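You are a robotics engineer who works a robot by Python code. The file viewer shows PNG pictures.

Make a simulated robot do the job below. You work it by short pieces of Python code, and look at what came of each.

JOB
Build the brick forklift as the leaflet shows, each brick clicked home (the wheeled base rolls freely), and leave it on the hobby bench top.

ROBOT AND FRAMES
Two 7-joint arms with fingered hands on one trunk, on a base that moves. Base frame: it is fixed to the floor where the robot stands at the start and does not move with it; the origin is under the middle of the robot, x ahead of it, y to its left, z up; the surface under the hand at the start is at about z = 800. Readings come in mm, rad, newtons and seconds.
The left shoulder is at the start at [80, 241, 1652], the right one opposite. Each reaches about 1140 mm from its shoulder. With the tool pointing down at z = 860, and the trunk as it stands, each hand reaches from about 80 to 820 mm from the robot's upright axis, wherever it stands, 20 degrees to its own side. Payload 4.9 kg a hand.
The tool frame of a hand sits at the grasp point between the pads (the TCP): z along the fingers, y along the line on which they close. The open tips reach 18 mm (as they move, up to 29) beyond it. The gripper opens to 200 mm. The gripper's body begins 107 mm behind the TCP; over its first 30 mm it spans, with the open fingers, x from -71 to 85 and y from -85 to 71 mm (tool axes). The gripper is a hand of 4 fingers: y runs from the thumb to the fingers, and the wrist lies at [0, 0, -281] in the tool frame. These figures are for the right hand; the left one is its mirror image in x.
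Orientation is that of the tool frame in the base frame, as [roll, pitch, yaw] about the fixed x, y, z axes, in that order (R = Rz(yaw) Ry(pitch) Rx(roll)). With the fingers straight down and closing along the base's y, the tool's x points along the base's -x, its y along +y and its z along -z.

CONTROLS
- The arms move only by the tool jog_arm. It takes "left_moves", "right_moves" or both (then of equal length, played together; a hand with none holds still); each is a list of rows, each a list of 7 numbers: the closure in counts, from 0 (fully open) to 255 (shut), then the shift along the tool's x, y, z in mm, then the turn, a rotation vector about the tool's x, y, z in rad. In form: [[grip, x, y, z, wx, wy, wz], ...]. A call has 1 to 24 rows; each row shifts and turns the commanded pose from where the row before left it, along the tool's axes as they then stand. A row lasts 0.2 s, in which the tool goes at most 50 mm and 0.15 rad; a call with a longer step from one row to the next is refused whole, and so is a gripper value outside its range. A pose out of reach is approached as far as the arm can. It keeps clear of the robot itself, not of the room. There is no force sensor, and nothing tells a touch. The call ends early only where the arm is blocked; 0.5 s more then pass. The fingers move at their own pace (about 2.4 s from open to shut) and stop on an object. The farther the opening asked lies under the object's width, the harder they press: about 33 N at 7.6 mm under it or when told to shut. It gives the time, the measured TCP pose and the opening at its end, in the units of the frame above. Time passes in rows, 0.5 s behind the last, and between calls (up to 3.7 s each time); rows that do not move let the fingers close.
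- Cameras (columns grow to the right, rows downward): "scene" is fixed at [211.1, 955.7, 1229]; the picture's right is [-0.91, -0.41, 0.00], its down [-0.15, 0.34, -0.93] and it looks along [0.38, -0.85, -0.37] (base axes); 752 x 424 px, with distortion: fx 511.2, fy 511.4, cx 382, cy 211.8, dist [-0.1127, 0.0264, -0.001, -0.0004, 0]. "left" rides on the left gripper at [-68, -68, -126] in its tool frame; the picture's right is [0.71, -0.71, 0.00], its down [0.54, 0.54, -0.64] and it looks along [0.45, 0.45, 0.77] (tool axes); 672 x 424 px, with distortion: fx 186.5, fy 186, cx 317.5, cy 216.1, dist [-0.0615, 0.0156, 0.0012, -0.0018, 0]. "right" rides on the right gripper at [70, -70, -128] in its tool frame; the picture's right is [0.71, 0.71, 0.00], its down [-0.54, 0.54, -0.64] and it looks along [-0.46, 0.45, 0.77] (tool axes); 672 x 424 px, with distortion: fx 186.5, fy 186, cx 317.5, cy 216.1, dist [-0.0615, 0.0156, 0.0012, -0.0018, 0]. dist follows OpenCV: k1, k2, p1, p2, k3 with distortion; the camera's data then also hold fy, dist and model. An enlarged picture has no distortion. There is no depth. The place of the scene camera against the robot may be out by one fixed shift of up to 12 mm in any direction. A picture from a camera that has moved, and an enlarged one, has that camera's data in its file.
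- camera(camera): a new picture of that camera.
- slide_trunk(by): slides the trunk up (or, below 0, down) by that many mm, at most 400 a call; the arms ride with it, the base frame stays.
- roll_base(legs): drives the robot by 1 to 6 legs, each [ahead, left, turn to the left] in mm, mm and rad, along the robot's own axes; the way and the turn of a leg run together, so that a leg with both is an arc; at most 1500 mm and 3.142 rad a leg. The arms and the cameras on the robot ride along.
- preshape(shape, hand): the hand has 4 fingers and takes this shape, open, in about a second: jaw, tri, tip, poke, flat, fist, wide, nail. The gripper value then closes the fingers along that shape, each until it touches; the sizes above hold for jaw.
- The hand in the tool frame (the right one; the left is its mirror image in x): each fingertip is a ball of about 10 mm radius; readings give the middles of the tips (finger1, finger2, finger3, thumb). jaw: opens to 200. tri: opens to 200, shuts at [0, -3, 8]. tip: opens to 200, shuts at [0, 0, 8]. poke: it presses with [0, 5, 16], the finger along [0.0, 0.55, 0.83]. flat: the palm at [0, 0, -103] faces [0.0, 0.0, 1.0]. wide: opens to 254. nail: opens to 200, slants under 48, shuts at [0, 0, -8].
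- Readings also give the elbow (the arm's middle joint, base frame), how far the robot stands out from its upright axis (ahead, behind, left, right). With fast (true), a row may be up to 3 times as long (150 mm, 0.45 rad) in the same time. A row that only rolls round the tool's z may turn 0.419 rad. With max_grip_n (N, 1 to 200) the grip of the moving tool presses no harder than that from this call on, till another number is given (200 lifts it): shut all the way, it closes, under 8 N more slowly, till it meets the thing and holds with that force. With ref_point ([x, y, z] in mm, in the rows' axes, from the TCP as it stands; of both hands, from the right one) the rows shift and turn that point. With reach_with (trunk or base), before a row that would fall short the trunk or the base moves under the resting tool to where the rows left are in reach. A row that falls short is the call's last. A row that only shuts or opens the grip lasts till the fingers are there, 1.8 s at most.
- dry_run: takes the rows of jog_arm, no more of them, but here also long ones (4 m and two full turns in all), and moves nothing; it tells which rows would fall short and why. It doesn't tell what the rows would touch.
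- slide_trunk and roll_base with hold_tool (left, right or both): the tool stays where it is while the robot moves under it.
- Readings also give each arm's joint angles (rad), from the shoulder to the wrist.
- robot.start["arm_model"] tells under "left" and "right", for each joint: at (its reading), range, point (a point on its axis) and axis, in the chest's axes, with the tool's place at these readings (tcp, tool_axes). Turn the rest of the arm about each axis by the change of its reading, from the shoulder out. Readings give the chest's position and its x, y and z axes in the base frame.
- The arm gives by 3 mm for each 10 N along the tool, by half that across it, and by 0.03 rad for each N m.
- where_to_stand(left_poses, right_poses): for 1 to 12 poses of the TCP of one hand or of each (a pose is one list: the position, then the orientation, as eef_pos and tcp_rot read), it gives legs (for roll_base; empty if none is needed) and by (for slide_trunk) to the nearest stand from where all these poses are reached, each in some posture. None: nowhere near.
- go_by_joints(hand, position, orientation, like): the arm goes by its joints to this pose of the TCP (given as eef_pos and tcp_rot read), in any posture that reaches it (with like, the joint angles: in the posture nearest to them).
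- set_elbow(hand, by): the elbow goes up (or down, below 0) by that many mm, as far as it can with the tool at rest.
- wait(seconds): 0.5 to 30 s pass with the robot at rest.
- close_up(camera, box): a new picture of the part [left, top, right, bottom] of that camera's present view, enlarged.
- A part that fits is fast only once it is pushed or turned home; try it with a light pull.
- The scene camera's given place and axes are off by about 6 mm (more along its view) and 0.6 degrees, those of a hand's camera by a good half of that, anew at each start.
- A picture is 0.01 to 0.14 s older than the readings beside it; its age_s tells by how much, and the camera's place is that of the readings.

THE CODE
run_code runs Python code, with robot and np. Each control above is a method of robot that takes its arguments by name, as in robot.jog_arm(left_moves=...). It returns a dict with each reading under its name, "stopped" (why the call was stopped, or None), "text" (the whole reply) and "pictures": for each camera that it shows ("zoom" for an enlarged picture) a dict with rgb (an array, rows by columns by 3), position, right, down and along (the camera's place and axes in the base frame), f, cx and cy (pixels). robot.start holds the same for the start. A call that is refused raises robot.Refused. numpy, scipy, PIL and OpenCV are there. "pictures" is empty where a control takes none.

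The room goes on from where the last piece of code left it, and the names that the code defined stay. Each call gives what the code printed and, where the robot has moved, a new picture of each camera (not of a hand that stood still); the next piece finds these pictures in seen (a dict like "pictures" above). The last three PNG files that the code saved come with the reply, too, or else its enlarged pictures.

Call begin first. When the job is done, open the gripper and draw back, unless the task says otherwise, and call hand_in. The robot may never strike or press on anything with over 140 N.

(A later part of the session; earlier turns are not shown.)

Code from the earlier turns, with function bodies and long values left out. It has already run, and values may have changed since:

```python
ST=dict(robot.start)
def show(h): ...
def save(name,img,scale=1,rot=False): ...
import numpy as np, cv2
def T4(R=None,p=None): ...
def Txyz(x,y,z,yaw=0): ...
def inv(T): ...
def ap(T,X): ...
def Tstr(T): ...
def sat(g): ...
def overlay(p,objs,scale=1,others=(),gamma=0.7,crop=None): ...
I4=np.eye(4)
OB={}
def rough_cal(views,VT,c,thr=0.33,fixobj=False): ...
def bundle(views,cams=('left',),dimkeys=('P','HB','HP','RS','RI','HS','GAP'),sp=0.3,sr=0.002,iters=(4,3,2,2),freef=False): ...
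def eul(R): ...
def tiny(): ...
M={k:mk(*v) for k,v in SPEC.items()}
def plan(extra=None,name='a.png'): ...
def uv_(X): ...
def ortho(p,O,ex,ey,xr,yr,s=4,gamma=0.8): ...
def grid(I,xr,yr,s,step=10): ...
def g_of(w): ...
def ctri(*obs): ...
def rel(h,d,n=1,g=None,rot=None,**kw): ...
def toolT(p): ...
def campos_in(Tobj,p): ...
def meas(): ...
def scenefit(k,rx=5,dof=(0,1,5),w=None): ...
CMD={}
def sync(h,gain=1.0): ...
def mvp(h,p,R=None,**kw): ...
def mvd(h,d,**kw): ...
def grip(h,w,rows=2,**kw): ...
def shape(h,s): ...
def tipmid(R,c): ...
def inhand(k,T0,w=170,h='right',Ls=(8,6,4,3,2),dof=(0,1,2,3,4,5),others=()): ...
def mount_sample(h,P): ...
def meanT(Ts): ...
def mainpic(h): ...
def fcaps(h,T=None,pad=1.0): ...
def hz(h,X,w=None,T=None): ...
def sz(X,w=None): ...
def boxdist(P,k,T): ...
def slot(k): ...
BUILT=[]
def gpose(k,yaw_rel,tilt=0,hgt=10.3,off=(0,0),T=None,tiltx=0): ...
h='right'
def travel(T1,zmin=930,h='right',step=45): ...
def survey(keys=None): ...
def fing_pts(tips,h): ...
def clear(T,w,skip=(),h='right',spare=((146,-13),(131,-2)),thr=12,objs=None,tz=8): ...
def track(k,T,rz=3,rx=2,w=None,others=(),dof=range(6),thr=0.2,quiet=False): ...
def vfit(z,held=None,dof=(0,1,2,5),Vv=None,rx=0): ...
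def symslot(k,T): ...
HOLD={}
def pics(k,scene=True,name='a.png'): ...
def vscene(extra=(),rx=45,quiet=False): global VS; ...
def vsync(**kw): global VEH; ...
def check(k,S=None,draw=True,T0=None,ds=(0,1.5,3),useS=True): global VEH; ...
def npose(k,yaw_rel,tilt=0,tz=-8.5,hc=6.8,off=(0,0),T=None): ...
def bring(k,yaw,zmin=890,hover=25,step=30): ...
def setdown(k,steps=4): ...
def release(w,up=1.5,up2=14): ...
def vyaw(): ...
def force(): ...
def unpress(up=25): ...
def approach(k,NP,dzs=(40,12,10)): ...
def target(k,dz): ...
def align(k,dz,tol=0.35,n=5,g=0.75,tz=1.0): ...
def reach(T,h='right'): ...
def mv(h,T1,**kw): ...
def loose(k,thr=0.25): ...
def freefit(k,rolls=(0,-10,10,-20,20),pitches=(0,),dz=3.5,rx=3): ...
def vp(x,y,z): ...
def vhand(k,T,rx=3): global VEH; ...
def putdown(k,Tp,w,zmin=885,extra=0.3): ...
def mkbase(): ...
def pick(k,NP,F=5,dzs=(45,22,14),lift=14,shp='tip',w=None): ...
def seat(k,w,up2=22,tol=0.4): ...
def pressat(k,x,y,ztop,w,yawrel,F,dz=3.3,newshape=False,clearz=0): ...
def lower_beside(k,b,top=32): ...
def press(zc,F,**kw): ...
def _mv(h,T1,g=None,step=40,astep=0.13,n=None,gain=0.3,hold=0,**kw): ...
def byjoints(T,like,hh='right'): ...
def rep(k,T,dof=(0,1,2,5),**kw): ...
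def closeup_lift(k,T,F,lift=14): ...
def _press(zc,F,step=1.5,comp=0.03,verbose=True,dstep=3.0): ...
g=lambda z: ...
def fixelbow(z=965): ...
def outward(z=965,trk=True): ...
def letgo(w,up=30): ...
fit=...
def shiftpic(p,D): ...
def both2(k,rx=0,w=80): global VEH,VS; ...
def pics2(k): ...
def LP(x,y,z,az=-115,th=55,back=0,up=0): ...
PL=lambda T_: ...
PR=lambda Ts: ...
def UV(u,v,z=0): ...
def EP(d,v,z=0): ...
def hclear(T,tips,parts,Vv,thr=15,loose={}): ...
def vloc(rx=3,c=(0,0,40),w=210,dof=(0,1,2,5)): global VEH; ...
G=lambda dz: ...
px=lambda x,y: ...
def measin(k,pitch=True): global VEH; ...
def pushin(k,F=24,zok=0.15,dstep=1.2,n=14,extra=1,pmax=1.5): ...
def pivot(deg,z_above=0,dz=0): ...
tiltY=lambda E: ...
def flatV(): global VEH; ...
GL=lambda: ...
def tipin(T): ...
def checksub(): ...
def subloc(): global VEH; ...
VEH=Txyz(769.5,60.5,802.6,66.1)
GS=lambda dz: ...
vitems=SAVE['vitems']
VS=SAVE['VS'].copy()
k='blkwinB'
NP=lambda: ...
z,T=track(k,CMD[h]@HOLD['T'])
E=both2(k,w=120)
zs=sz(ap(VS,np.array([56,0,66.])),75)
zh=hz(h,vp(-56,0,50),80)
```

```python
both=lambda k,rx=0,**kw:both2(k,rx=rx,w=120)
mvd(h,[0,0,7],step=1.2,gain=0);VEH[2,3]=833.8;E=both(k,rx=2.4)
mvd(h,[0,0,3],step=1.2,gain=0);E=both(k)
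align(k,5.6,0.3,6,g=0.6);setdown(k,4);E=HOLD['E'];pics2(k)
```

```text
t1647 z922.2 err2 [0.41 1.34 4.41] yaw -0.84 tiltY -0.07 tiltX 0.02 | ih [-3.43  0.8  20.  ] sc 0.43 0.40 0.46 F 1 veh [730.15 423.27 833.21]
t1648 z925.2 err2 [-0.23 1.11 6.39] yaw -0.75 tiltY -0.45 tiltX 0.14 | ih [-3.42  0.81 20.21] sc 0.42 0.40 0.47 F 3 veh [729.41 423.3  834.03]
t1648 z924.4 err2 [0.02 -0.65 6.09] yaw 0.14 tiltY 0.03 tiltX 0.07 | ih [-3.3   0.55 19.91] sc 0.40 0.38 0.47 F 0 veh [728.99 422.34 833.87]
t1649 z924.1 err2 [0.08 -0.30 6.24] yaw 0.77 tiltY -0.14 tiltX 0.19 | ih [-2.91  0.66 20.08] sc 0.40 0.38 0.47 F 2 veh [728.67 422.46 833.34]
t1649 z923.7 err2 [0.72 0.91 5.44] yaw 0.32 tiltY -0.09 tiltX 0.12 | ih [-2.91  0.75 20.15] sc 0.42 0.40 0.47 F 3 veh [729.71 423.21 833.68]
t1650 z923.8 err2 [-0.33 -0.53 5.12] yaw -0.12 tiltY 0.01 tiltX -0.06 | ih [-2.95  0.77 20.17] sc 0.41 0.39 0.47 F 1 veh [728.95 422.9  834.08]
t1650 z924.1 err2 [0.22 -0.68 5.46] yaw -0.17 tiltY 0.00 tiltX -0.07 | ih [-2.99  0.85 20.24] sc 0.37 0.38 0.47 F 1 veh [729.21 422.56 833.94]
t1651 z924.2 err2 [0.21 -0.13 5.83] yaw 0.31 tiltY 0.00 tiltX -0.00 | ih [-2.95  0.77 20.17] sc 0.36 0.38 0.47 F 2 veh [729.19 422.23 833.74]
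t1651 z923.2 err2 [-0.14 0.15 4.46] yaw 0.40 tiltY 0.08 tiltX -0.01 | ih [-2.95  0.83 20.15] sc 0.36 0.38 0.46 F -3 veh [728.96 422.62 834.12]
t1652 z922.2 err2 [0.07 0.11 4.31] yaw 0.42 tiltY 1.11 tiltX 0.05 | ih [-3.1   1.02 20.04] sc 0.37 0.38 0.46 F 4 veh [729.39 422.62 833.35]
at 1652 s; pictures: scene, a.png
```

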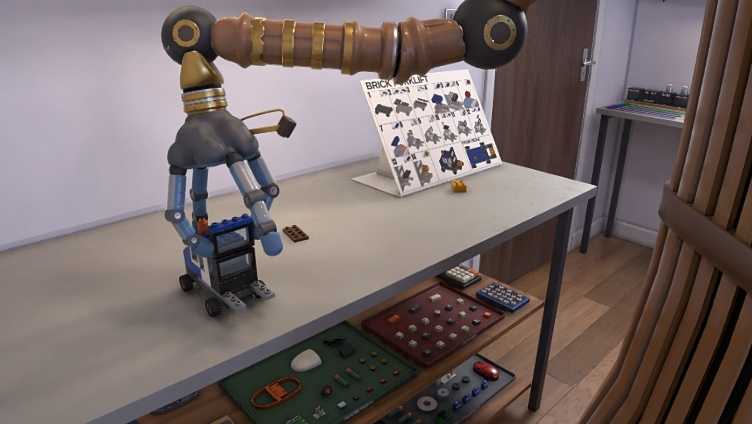

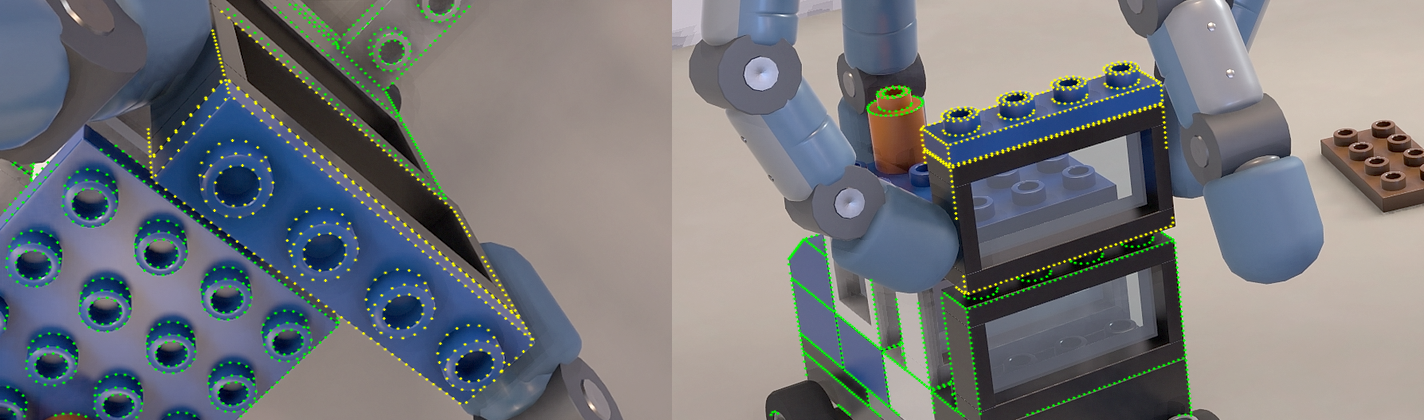

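```python
for i in range(2):
    mvd(h,[0,0,-1.0],step=1.5,gain=0);E=both(k)
zs=sz(ap(VS,np.array([56,0,66.])),75);save('b.png',g(zs),1.6)
zh=hz(h,vp(64,0,64),90);save('c.png',(255*(zh['rgb']/255.)**0.45).astype(np.uint8),1.6)
```

```text
t1653 z921.2 err2 [0.16 0.09 4.25] yaw 0.49 tiltY 1.68 tiltX 0.07 | ih [-3.05  0.96 19.81] sc 0.37 0.39 0.46 F 2 veh [729.44 422.53 832.65]
t1653 z920.2 err2 [0.14 0.04 4.24] yaw 0.51 tiltY 1.51 tiltX 0.06 | ih [-3.02  1.02 19.86] sc 0.37 0.39 0.46 F 5 veh [729.4  422.56 831.61]
at 1653 s; pictures: scene, b.png, c.png
```

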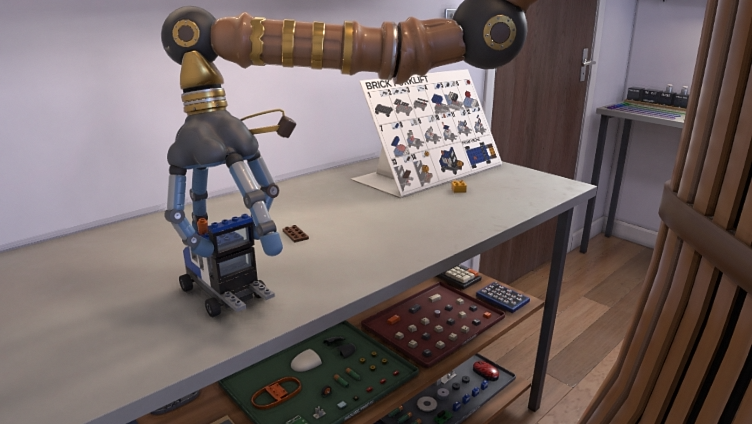

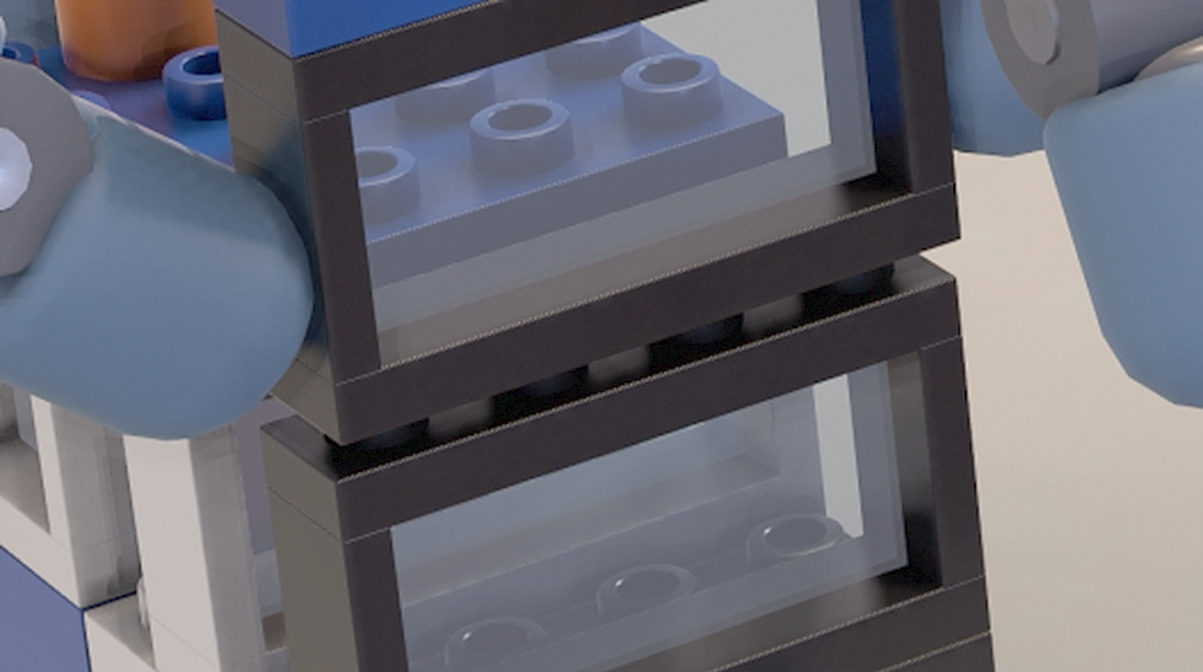

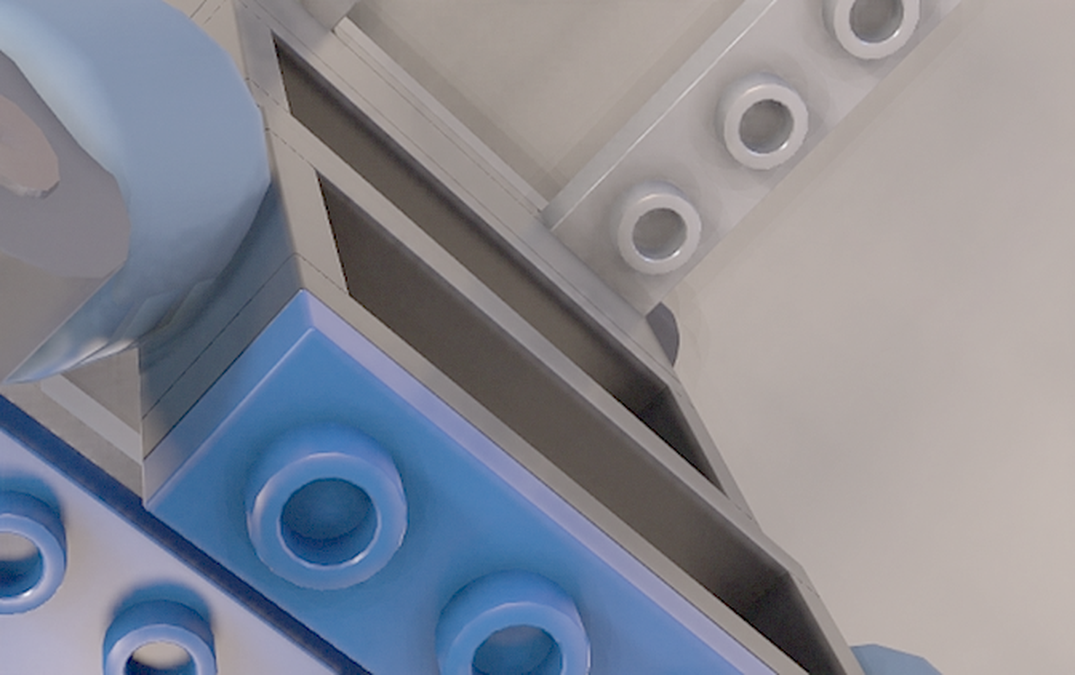

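```python
def errE(Vv,Tp):
    Sw=Vv@HOLD['S'];return T4(Vv[:3,:3].T)@T4(None,Tp[:3,3]-Sw[:3,3])@T4(Tp[:3,:3]@Sw[:3,:3].T@Vv[:3,:3])
z,z2,T=HOLD['z']
V6,i=fit([z,z2],vitems(),VEH,range(6),others=[(M[k],T)],Ls=(8,6,4,3,2));print('hand veh6',Tstr(V6),round(i['sc'],2))
T6,j=fit([z],[(M[k],I4)],T,range(6),Ls=(8,6,4,3,2));print('hand part',Tstr(T6),round(j['sc'],2),'->',Tstr(errE(V6,T6)))
s1=sz(ap(VS,np.array([56,0,66.])),120);s2=sz(ap(VS,np.array([10,0,40.])),190);Ts=VS@inv(VEH)@T
Vs6,i=fit([s1,s2],vitems(),VS,range(6),others=[(M[k],Ts)],Ls=(4,3,2,2));print('scene veh6',Tstr(Vs6),round(i['sc'],2))
TA,i=fit([s1],[(M['blkwinA'],I4)],VS@slot('blkwinA'),range(6),others=[(M[k],Ts)]+[(M[n],VS@slot(n)@Txyz(0,0,-0.8)) for n in('blk24','grayA','grayB')],Ls=(4,3,2,2),prior=(VS@slot('blkwinA'),np.r_[.5,.5,.5,.02,.02,.02]));print('A',Tstr(inv(VS@slot('blkwinA'))@TA),round(i['sc'],2))
Tb,j=fit([s1],[(M[k],I4)],Ts,range(6),Ls=(6,4,3,2,2),prior=(Ts,np.r_[1,1,.3,.02,.02,.02]));print('scene part',Tstr(errE(VS,Tb)),Tstr(errE(Vs6,Tb)),round(j['sc'],2))
save('a.png',overlay(s1,[(M[k],Tb,(255,255,0)),(M['blkwinA'],TA)]),1.8)
```

```text
hand veh6 [729.07 422.44 831.43] yaw 157.52 tiltY -0.30 tiltX 0.25 0.4
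hand part [677.74 444.37 899.77] yaw 68.18 tiltY -0.25 tiltX -1.46 0.46 -> [0.16 -0.33 3.75] yaw 0.65 tiltY 1.76 tiltX -0.50
scene veh6 [731.24 422.77 835.22] yaw 157.46 tiltY -0.22 tiltX -0.05 0.44
A [0.08 -0.03 0.06] yaw -0.03 tiltY 0.17 tiltX -0.90 0.54
scene part [0.60 0.39 4.18] yaw 0.47 tiltY 1.11 tiltX -0.12 [-0.23 0.77 3.54] yaw 0.59 tiltY 1.33 tiltX -0.07 0.41
at 1653 s; pictures: a.png
```

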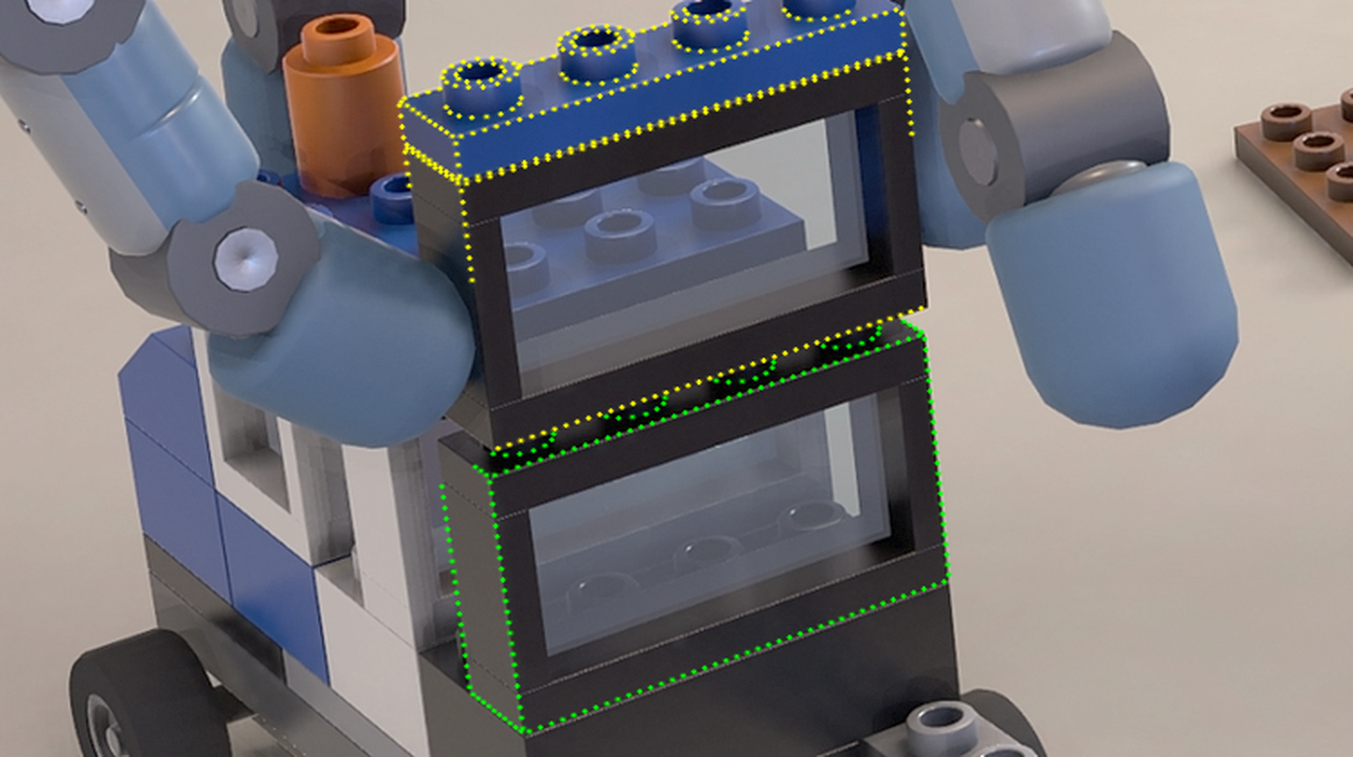

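```python
def relA():
    T=HOLD['z'][2];Ts=VS@inv(VEH)@T;s1=sz(ap(VS,np.array([56,0,66.])),120);A0=VS@slot('blkwinA')
    TA,i=fit([s1],[(M['blkwinA'],I4)],A0,range(6),others=[(M[k],Ts)]+[(M[n],VS@slot(n)@Txyz(0,0,-0.8)) for n in('blk24','grayA','grayB')],Ls=(4,3,2,2),prior=(A0,np.r_[.5,.5,.5,.02,.02,.02]))
    Tb,j=fit([s1],[(M[k],I4)],Ts,range(6),Ls=(6,4,3,2,2),prior=(Ts,np.r_[1,1,.3,.02,.02,.02]))
    a=ap(inv(VS),ap(TA,np.array([0,0,38.4])))-[56,0,64];b=ap(inv(VS),Tb[:3,3])-[56,0,64]
    print('    scene: A top',a,'B foot',b,'B-A',b-a);return b-a
def setdown2(k,steps=5):
    last=None
    for i in range(steps):
        E=HOLD['E'];e=E[:3,3]-HOLD['bias'];d=-(VEH[:3,:3]@e)*0.6 if np.hypot(*e[:2])>0.35 and E[2,3]>4.5 else np.zeros(3);d[2]=-0.9
        mvd(h,d,gain=0);E=both(k)
        if last is not None and last-E[2,3]<0.25 and E[2,3]<4.6: break
        last=E[2,3]
mvd(h,[0,0,3.5],step=1.2,gain=0);VEH[2,3]=833.8;E=both(k,rx=2.4)
HOLD['bias']=np.array([-0.85,-0.35,0])
align(k,5.5,0.3,7,g=0.6);relA();setdown2(k);relA();pics2(k)
```

```text
t1654 z923.7 err2 [0.05 0.39 4.45] yaw 0.64 tiltY 0.29 tiltX 0.02 | ih [-2.78  0.92 20.12] sc 0.39 0.39 0.47 F -3 veh [729.13 422.9  834.7 ]
t1654 z924.7 err2 [-1.10 -0.66 6.02] yaw -0.33 tiltY -0.25 tiltX -0.15 | ih [-2.83  1.15 20.34] sc 0.36 0.40 0.47 F -2 veh [728.99 423.2  833.95]
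t1655 z924.4 err2 [0.13 -1.00 5.25] yaw -1.40 tiltY -1.52 tiltX 0.12 | ih [-2.21  1.04 20.53] sc 0.40 0.40 0.48 F 0 veh [729.26 422.69 834.37]
t1655 z924.6 err2 [0.43 0.65 5.20] yaw -0.27 tiltY -0.60 tiltX 0.09 | ih [-2.07  0.96 20.35] sc 0.44 0.40 0.48 F -2 veh [730.32 423.24 834.77]
t1656 z924.8 err2 [-0.96 0.08 5.65] yaw -0.19 tiltY -0.28 tiltX 0.01 | ih [-2.16  1.08 20.57] sc 0.43 0.41 0.47 F -1 veh [729.87 423.69 834.27]
t1656 z924.7 err2 [-0.98 -0.30 5.59] yaw 0.78 tiltY -0.25 tiltX -0.04 | ih [-1.78  1.02 20.47] sc 0.44 0.42 0.47 F -1 veh [729.26 423.31 834.4 ]
t1657 z924.7 err2 [-0.02 -0.43 5.72] yaw 0.40 tiltY -0.13 tiltX -0.04 | ih [-1.66  1.   20.4 ] sc 0.44 0.40 0.48 F -1 veh [729.95 422.97 834.32]
t1658 z924.5 err2 [-0.88 -0.84 4.98] yaw -0.09 tiltY -0.06 tiltX -0.03 | ih [-1.66  1.05 20.4 ] sc 0.43 0.40 0.47 F 0 veh [729.55 422.95 834.92]
    scene: A top [-0.61  0.2   0.36] B foot [-0.94 -0.87  5.3 ] B-A [-0.33 -1.07  4.93]
t1658 z923.6 err2 [-0.60 -0.66 4.59] yaw -0.07 tiltY -0.07 tiltX -0.02 | ih [-1.66  1.04 20.41] sc 0.44 0.41 0.47 F 1 veh [729.74 422.72 834.4 ]
t1659 z922.7 err2 [-0.04 -0.03 3.95] yaw 0.22 tiltY 0.02 tiltX -0.10 | ih [-1.66  1.11 20.39] sc 0.44 0.41 0.47 F 2 veh [730.5  422.71 834.17]
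t1659 z921.8 err2 [0.06 -0.08 3.49] yaw -0.01 tiltY -0.50 tiltX -0.10 | ih [-1.51  1.11 20.18] sc 0.44 0.41 0.47 F 1 veh [730.51 422.72 833.96]
t1659 z920.9 err2 [0.04 -0.08 3.41] yaw -0.09 tiltY -0.77 tiltX -0.10 | ih [-1.5   1.13 20.18] sc 0.44 0.40 0.46 F 3 veh [730.5  422.79 833.14]
    scene: A top [-0.61  0.2   0.36] B foot [ 0.09 -0.06  3.71] B-A [ 0.71 -0.25  3.35]
at 1660 s; pictures: scene, a.png
```

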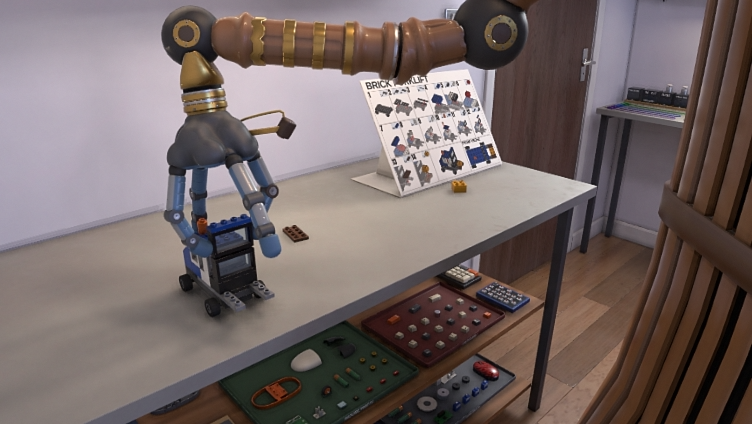

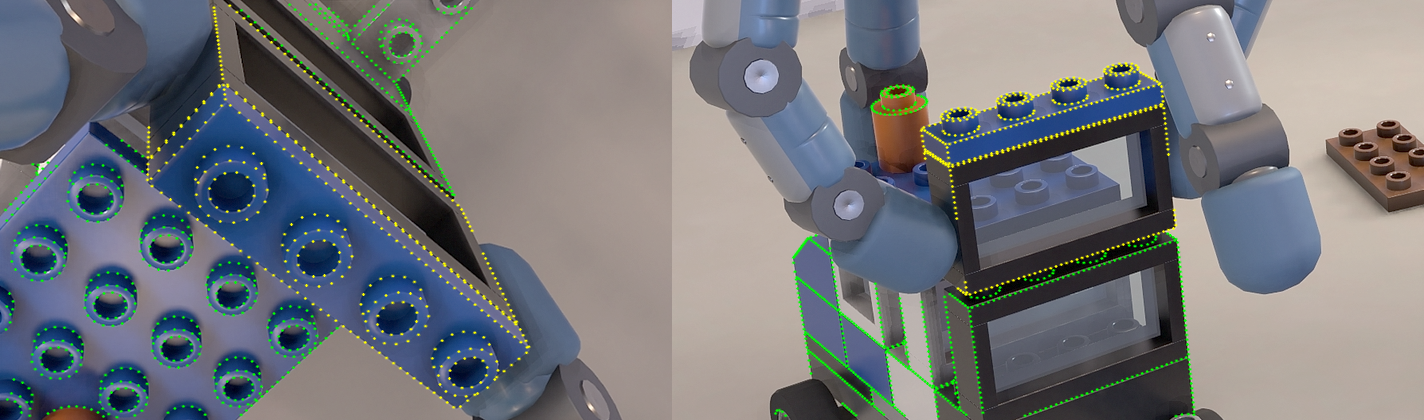

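```python
HOLD['bias']=np.zeros(3)
print(tipin(HOLD['z'][2]),'rear spare in veh',ap(inv(VEH),ap(CMD[h],np.array(ST[h+'_fingertips'][2]))));show(h)
E,top=pushin(k,F=25,dstep=1.1,zok=0.45,extra=0,pmax=4.5);pics(k)
print('rear spare in veh',ap(inv(VEH),ap(CMD[h],np.array(ST[h+'_fingertips'][2]))))
zs=sz(ap(VS,np.array([30,0,50.])),170);save('b.png',g(zs),1.6)
```

```text
[-1.13 -0.75 12.25] rear spare in veh [-59.63   0.5   58.19]
right [680.7 439.8 921.9] [  0.09  11.52 -22.55] open 59.9 q [-0.09  0.28 -0.04  1.38  0.18 -1.77 -0.59] t 1659.4
t1660 blkwinB [0.00 -0.03 3.23] yaw -0.06 tiltY -1.41 tiltX -0.05 top [-1.09  0.01] sc 0.44 0.42 F 7 pitch 0.21 veh [730.55 422.76 832.53] ih [-1.33  1.07 20.11]
t1660 blkwinB [0.01 -0.03 3.22] yaw -0.04 tiltY -1.30 tiltX -0.12 top [-1.    0.06] sc 0.44 0.42 F 10 pitch 0.22 veh [730.53 422.65 831.52] ih [-1.32  0.95 20.04]
t1661 blkwinB [0.00 -0.03 3.08] yaw -0.02 tiltY -1.66 tiltX -0.16 top [-1.28  0.09] sc 0.44 0.42 F 13 pitch 0.21 veh [730.37 422.65 830.72] ih [-1.16  0.88 19.9 ]
t1661 blkwinB [0.01 -0.03 2.87] yaw -0.01 tiltY -2.14 tiltX -0.24 top [-1.65  0.15] sc 0.45 0.42 F 18 pitch 0.21 veh [730.21 422.72 830.02] ih [-0.94  0.82 19.75]
t1662 blkwinB [-0.01 -0.05 1.85] yaw -0.04 tiltY -2.25 tiltX -0.34 top [-1.76  0.22] sc 0.44 0.41 F 17 pitch 0.23 veh [730.2  422.98 830.06] ih [-0.82  0.88 19.67]
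t1663 blkwinB [0.09 -0.02 0.41] yaw -0.10 tiltY -2.13 tiltX -0.20 top [-1.56  0.14] sc 0.43 0.4 F 15 pitch 0.27 veh [730.22 422.88 830.44] ih [-0.74  0.72 19.69]
rear spare in veh [-60.17   0.83  54.02]
at 1663 s; pictures: scene, right, a.png, b.png
```

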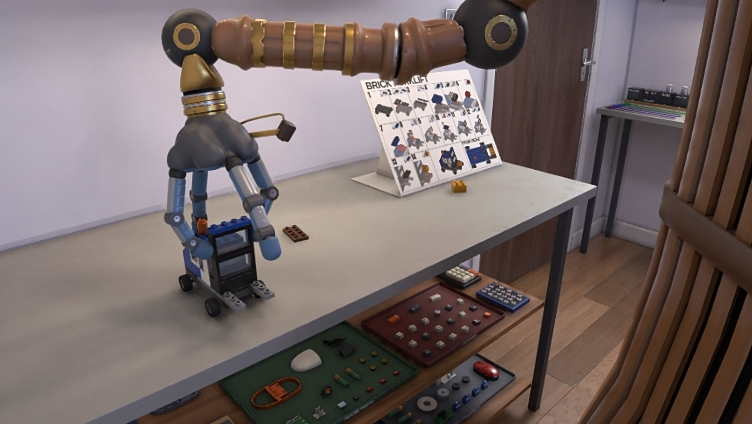

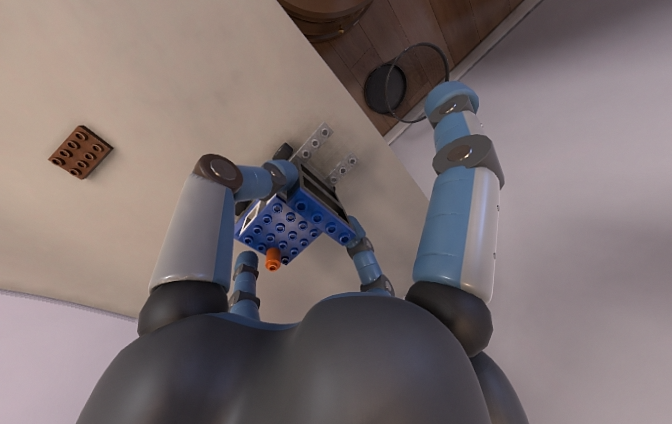

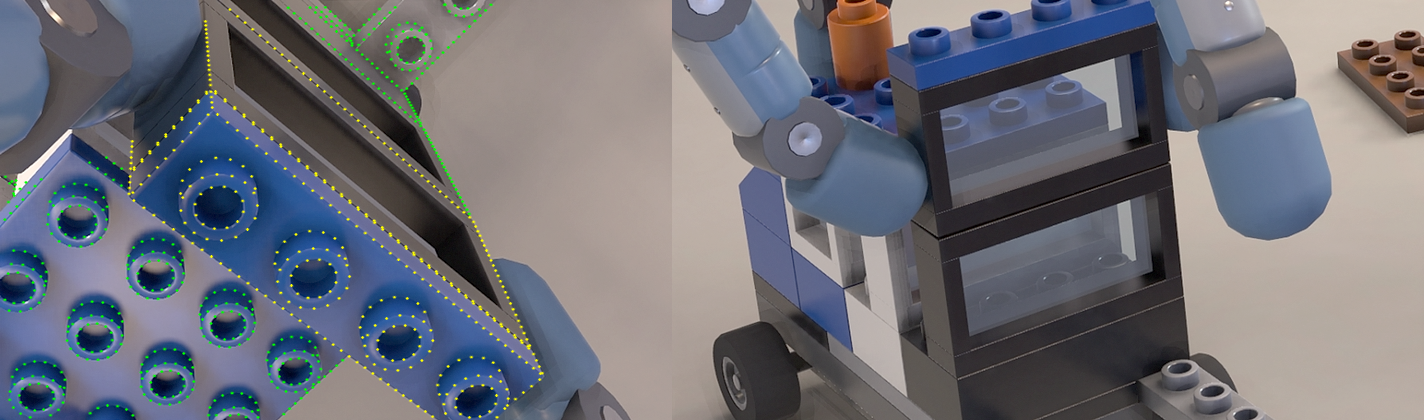

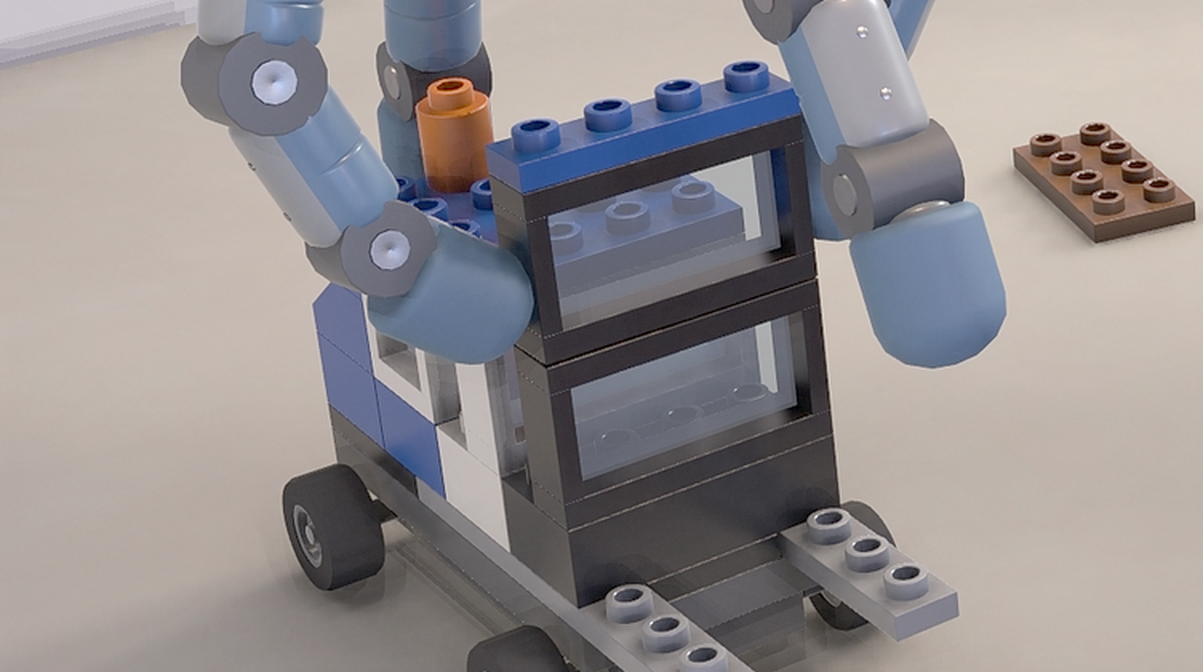

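```python
for i in range(5):
    mvd(h,[0,0,-1.0],step=1.5,gain=0);E,top=measin(k)
    if force()>25 or HOLD['pitch']>2.5 or (abs(tiltY(E))<0.4 and E[2,3]<0.25 and force()>20): break
zs=sz(ap(VS,np.array([30,0,50.])),170);save('b.png',g(zs),1.6)
```

```text
t1663 blkwinB [0.04 -0.02 0.26] yaw -0.10 tiltY -1.21 tiltX -0.11 top [-0.9   0.07] sc 0.42 0.39 F 19 pitch 0.22 veh [730.4  422.93 829.64] ih [-0.97  0.79 19.53]
t1664 blkwinB [-0.04 -0.03 0.21] yaw -0.10 tiltY -0.81 tiltX -0.10 top [-0.67  0.05] sc 0.36 0.39 F 22 pitch 0.19 veh [730.54 422.88 828.68] ih [-1.22  0.82 19.47]
t1664 blkwinB [-0.07 -0.03 0.09] yaw -0.19 tiltY -0.15 tiltX -0.01 top [-0.19 -0.02] sc 0.41 0.4 F 20 pitch 0.15 veh [730.69 422.68 827.83] ih [-1.49  0.82 19.34]
t1665 blkwinB [-0.03 -0.05 0.12] yaw -0.19 tiltY -0.09 tiltX 0.03 top [-0.1  -0.08] sc 0.42 0.41 F 22 pitch 4.13 veh [735.62 420.74 830.92] ih [-2.39  0.84 19.09]
at 1665 s; pictures: scene, b.png
```

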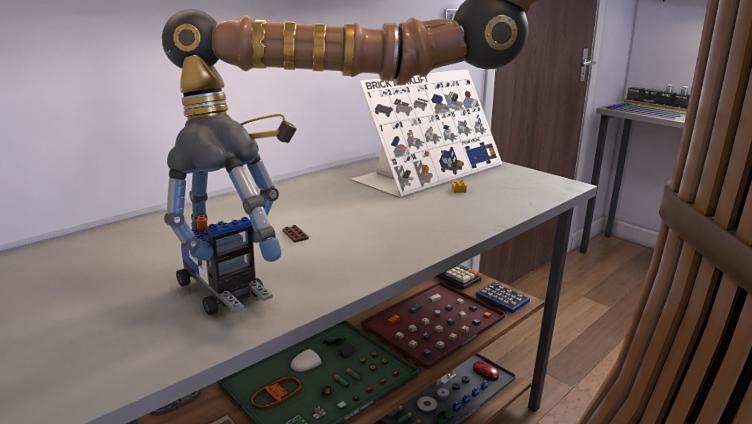

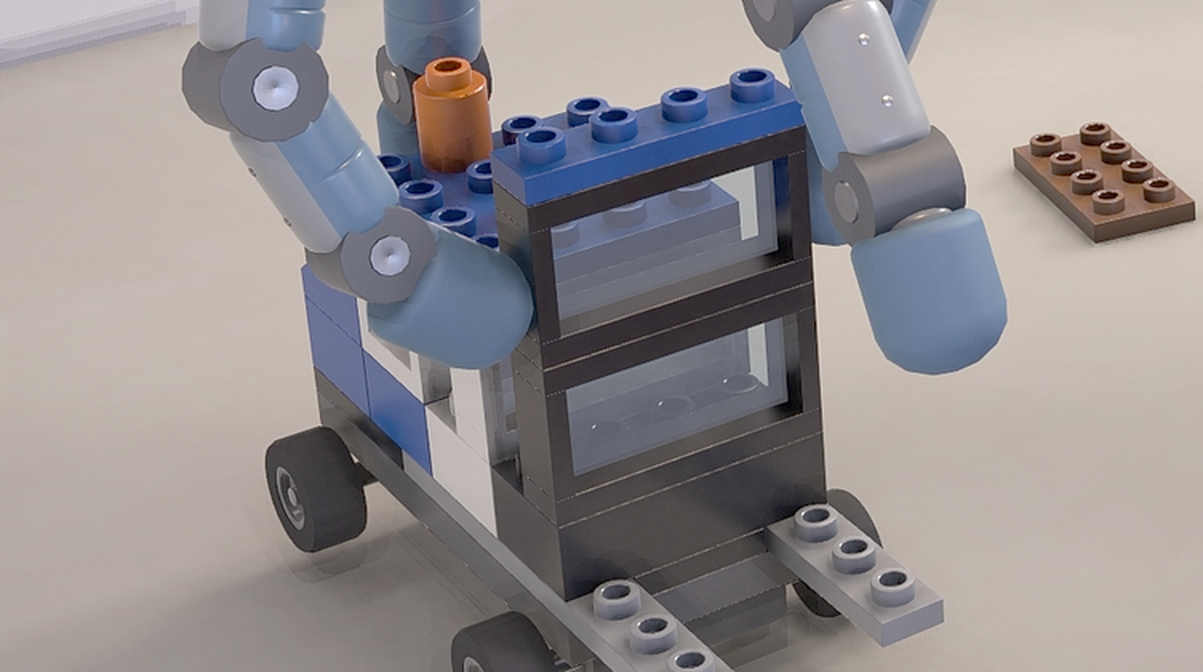

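```python
print(ST['time'], round(force()))
mvd(h,[0,0,5.4],step=0.6,gain=0);print(force())
vsync(extra=[(M[k],VS@HOLD['S'])]);HOLD['E']=I4.copy();E,top=measin(k)
grip(h,90,rows=3);mvd(h,[0,0,55],step=6,gain=0);sync(h,0.5);T=check(k)
check('blkwinA',S=slot('blkwinA'),draw=False)
zs=sz(ap(VS,np.array([40,0,60.])),170);save('b.png',g(zs),1.6)
```

```text
1664.8 22
6.88602078391682
scene veh [732.98 422.41 834.80] yaw 157.88 tilt moved [-0.49 -0.45] 0.45
t1667 blkwinB [-0.02 -0.02 0.12] yaw -0.22 tiltY -0.30 tiltX 0.02 top [-0.26 -0.03] sc 0.42 0.39 F 7 pitch 0.23 veh [730.65 422.98 831.97] ih [-1.27  0.88 19.7 ]
grip 90 -> 90.9 [-0.1, 55.1, 8.1] [-0.1, -55.5, 7.2]
  hand blkwinB err [-0.05 -0.01 0.17] yaw -0.12 tiltY -0.07 tiltX 0.03 sc 0.46 0.41 veh [731.12 422.94 834.45] yaw 158.01 
  scene blkwinB err [-0.03 -0.05 0.22] yaw -0.12 tiltY 0.10 tiltX -0.01 sc 0.48 0.48 veh [732.43 422.65 834.80] yaw 157.85 
  hand blkwinA err [-0.00 -0.02 5.93] yaw -0.11 tiltY -0.21 tiltX 0.25 sc 0.26 0.38 veh [731.07 422.90 834.50] yaw 158.01 
  scene blkwinA err [0.00 -0.00 0.01] yaw 0.17 tiltY -1.49 tiltX -0.26 sc 0.33 0.37 veh [732.46 422.62 834.80] yaw 157.88
at 1671 s; pictures: scene, right, a.png, b.png
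```

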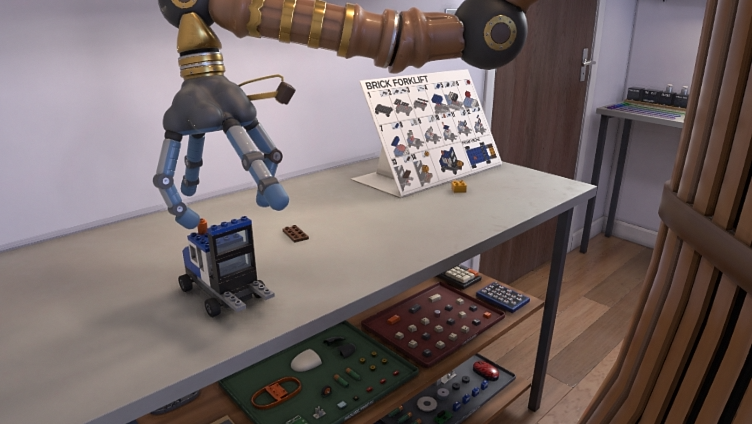

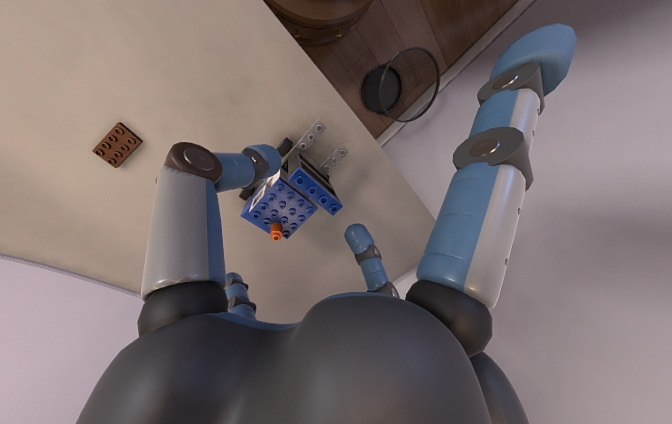

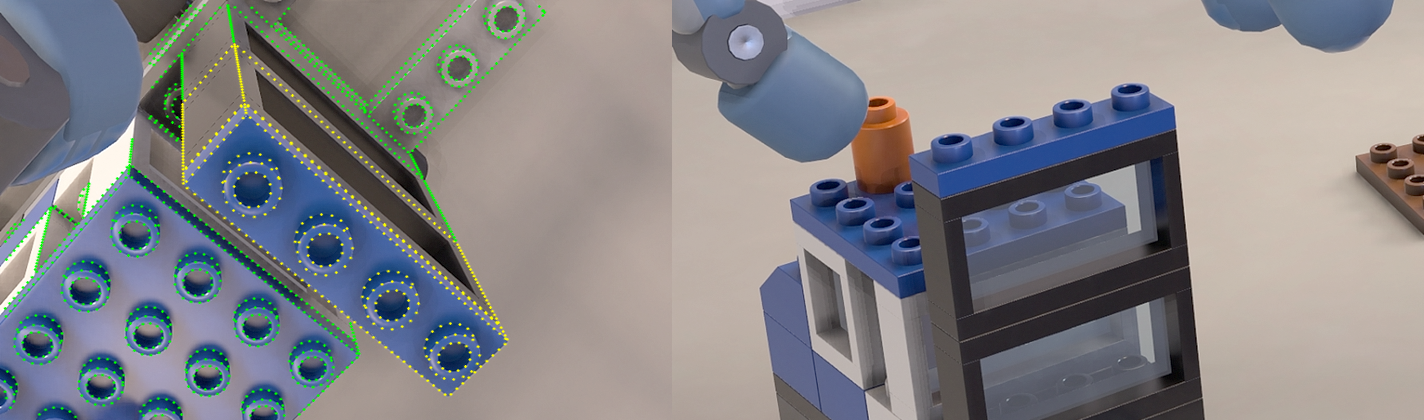

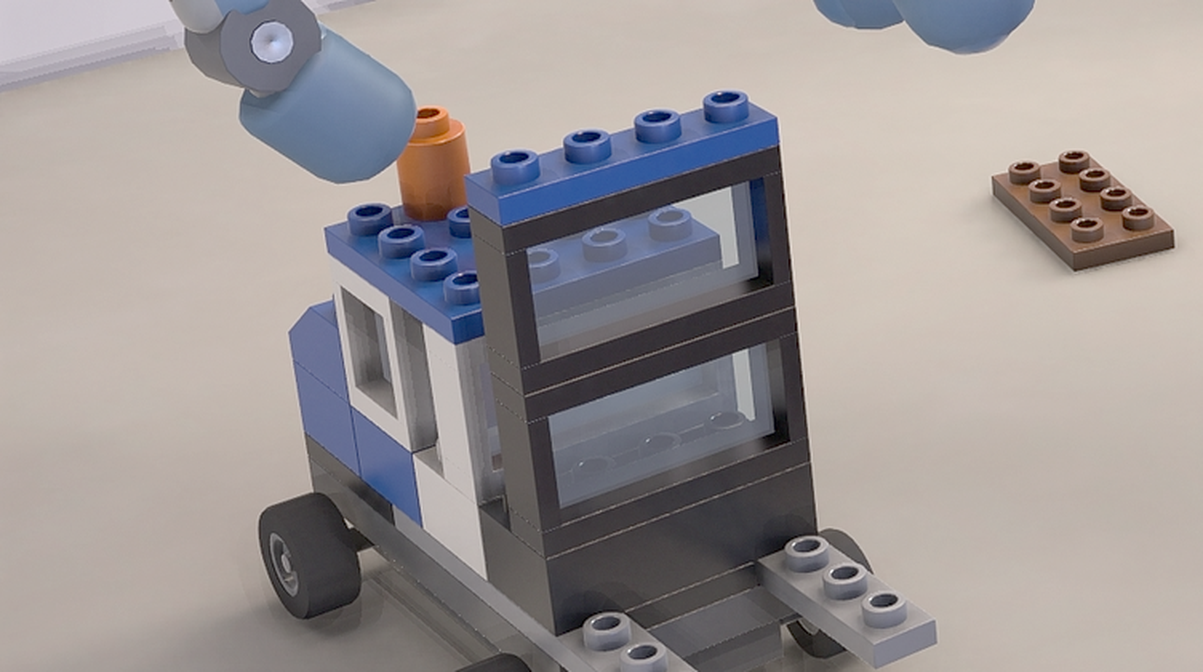

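```python
import inspect
if 'blkwinB' not in BUILT: BUILT.append('blkwinB')
if 'blkwinB' in OB: OB.pop('blkwinB')
print(BUILT); print({k:(np.round(v,1) if isinstance(v,np.ndarray) else v) for k,v in OB.items()})
print(type(M), {k:(v if not isinstance(v,dict) else list(v.keys())) for k,v in M.items() if k in ('brown','yellow')})
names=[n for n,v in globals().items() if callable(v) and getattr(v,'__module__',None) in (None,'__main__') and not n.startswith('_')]
print(names)
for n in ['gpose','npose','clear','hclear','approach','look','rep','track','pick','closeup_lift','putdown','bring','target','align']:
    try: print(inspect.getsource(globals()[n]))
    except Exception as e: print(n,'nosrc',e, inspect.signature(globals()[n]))
```

```text
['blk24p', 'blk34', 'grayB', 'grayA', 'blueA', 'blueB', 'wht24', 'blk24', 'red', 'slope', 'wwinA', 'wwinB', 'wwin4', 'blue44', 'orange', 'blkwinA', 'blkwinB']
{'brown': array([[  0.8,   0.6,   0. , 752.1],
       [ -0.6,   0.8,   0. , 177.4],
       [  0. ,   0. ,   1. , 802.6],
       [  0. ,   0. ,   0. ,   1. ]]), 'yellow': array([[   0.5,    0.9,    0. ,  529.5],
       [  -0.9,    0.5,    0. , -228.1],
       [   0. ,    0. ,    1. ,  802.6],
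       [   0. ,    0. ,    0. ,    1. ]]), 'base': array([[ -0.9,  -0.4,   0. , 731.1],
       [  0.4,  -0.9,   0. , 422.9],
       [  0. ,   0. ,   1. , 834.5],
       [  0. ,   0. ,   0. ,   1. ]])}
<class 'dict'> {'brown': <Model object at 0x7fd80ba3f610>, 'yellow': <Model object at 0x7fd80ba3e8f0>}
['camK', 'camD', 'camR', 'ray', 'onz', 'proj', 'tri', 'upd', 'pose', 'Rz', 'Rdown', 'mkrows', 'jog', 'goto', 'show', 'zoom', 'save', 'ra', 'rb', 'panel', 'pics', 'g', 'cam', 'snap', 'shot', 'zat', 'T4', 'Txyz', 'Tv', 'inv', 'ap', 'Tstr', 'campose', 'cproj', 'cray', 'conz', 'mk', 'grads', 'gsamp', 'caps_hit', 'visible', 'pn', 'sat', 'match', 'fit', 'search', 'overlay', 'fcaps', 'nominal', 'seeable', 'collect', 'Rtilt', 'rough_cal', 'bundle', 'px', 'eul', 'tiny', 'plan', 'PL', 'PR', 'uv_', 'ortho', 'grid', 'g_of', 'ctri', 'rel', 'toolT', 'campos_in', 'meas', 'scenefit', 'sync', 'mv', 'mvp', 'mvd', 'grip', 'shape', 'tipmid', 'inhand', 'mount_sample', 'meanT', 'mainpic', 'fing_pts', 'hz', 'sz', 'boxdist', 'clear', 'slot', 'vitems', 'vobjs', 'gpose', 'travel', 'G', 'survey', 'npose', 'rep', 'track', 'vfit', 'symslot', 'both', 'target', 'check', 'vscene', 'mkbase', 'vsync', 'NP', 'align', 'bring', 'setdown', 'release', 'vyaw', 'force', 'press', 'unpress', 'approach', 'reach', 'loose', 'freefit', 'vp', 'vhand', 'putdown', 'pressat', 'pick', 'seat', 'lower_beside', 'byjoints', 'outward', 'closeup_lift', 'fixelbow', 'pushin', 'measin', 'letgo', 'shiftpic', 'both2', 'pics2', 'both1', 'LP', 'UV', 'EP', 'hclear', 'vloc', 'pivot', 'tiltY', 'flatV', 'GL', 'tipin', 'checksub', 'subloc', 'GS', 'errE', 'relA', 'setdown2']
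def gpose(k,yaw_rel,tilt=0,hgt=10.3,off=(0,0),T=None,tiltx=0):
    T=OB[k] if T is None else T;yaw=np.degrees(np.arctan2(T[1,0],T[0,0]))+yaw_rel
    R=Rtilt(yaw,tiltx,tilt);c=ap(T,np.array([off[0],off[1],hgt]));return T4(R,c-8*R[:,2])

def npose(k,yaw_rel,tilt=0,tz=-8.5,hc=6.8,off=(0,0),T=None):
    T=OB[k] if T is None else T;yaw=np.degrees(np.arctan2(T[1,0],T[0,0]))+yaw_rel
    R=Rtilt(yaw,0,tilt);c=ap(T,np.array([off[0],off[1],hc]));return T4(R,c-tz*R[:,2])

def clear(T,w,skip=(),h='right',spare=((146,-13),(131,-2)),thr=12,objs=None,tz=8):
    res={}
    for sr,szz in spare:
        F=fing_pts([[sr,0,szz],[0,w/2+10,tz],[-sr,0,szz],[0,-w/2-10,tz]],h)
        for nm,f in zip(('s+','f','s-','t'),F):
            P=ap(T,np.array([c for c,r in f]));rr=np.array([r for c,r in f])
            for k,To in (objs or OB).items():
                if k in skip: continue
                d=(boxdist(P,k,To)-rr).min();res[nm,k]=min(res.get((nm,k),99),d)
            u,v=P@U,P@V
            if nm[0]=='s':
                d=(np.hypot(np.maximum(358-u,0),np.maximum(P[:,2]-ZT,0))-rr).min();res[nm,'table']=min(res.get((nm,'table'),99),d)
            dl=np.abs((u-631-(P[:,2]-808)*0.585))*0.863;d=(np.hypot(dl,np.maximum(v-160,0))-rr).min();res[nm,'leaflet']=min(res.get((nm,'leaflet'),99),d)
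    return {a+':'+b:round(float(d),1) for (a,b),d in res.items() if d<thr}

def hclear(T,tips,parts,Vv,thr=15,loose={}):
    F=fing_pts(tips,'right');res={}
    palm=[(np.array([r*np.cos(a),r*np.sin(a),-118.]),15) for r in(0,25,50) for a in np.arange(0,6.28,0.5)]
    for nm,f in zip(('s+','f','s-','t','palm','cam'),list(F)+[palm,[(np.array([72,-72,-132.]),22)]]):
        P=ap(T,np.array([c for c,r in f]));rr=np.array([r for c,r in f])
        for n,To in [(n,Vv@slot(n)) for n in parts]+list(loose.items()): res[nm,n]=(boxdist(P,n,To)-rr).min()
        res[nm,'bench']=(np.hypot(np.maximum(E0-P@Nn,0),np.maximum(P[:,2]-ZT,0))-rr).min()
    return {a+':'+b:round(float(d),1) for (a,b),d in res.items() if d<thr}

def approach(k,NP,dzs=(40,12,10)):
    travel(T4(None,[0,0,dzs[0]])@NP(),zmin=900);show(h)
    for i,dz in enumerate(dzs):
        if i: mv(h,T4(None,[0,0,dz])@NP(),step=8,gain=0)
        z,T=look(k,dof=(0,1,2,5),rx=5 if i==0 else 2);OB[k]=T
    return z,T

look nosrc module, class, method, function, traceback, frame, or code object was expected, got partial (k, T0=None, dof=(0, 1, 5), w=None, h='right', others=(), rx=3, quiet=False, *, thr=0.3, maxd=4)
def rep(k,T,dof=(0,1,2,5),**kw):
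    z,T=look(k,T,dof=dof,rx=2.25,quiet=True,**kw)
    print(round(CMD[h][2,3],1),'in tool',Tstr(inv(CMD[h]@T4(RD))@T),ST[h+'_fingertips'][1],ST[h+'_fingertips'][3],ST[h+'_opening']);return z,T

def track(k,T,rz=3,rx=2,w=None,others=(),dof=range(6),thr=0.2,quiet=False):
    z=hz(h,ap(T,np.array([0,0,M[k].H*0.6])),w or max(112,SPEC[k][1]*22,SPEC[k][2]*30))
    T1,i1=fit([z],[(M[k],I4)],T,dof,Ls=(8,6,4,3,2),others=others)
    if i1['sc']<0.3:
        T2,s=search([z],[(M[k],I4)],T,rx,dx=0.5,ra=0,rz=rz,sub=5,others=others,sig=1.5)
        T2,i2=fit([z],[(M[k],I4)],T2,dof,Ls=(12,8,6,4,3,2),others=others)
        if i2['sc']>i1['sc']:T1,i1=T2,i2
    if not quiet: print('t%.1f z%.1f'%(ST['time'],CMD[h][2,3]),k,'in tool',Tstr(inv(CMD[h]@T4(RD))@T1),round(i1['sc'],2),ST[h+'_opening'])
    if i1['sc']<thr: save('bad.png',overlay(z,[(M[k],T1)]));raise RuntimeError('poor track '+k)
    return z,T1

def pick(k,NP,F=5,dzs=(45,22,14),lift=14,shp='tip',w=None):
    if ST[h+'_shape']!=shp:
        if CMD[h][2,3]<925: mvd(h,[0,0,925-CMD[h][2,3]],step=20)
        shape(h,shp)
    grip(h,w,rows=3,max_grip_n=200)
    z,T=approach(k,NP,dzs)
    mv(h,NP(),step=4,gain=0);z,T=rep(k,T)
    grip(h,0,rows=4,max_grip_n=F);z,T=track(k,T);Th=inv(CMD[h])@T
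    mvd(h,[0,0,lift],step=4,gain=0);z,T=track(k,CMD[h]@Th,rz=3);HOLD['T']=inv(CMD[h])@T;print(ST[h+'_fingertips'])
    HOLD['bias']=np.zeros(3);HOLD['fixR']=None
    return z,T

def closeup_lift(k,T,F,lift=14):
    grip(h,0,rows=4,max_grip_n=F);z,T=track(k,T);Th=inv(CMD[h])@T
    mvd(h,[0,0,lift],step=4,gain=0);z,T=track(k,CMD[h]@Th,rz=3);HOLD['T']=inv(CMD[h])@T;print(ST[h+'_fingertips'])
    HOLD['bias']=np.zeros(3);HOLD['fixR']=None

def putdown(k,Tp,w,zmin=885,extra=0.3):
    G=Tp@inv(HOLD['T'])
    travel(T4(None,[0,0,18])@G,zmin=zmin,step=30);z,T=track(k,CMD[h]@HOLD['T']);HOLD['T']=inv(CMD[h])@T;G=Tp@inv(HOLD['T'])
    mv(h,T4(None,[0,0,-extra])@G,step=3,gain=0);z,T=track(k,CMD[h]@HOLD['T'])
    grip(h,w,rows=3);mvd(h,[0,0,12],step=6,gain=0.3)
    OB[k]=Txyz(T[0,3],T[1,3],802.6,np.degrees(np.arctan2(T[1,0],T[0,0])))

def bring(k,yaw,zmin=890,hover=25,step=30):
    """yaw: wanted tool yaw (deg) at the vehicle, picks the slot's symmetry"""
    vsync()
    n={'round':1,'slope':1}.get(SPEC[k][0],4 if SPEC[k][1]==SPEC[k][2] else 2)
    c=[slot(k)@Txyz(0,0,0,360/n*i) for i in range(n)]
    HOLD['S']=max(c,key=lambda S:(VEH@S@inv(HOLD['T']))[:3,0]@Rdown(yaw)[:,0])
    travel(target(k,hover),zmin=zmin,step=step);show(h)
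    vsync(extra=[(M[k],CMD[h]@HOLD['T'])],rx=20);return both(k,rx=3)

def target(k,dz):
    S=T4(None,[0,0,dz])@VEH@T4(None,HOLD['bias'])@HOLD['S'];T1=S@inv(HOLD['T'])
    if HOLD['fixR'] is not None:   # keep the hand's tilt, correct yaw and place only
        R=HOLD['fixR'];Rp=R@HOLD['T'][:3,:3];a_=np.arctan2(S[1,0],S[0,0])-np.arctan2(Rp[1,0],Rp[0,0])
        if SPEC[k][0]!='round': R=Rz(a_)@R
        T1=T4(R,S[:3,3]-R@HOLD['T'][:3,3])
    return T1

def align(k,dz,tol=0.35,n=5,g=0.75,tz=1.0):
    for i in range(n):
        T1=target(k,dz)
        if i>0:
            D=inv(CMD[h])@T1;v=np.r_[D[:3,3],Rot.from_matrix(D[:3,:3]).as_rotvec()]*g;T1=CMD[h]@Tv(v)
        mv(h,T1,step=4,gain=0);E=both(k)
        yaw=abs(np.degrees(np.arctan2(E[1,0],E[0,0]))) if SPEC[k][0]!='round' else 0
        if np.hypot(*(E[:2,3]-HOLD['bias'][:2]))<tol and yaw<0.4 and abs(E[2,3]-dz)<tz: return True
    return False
at 1671 s; pictures: none, as the robot has not moved
```

```python
r=robot.camera(camera='scene');save('s.png',r['pictures']['scene']['rgb'])
r=robot.camera(camera='right');save('r.png',r['pictures']['right']['rgb'])
z=sz(VS[:3,3]+[0,0,40],110);save('z.png',g(z))
print(r['text'])
```

```text
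taken
at 1671 s; pictures: s.png, r.png, z.png
```

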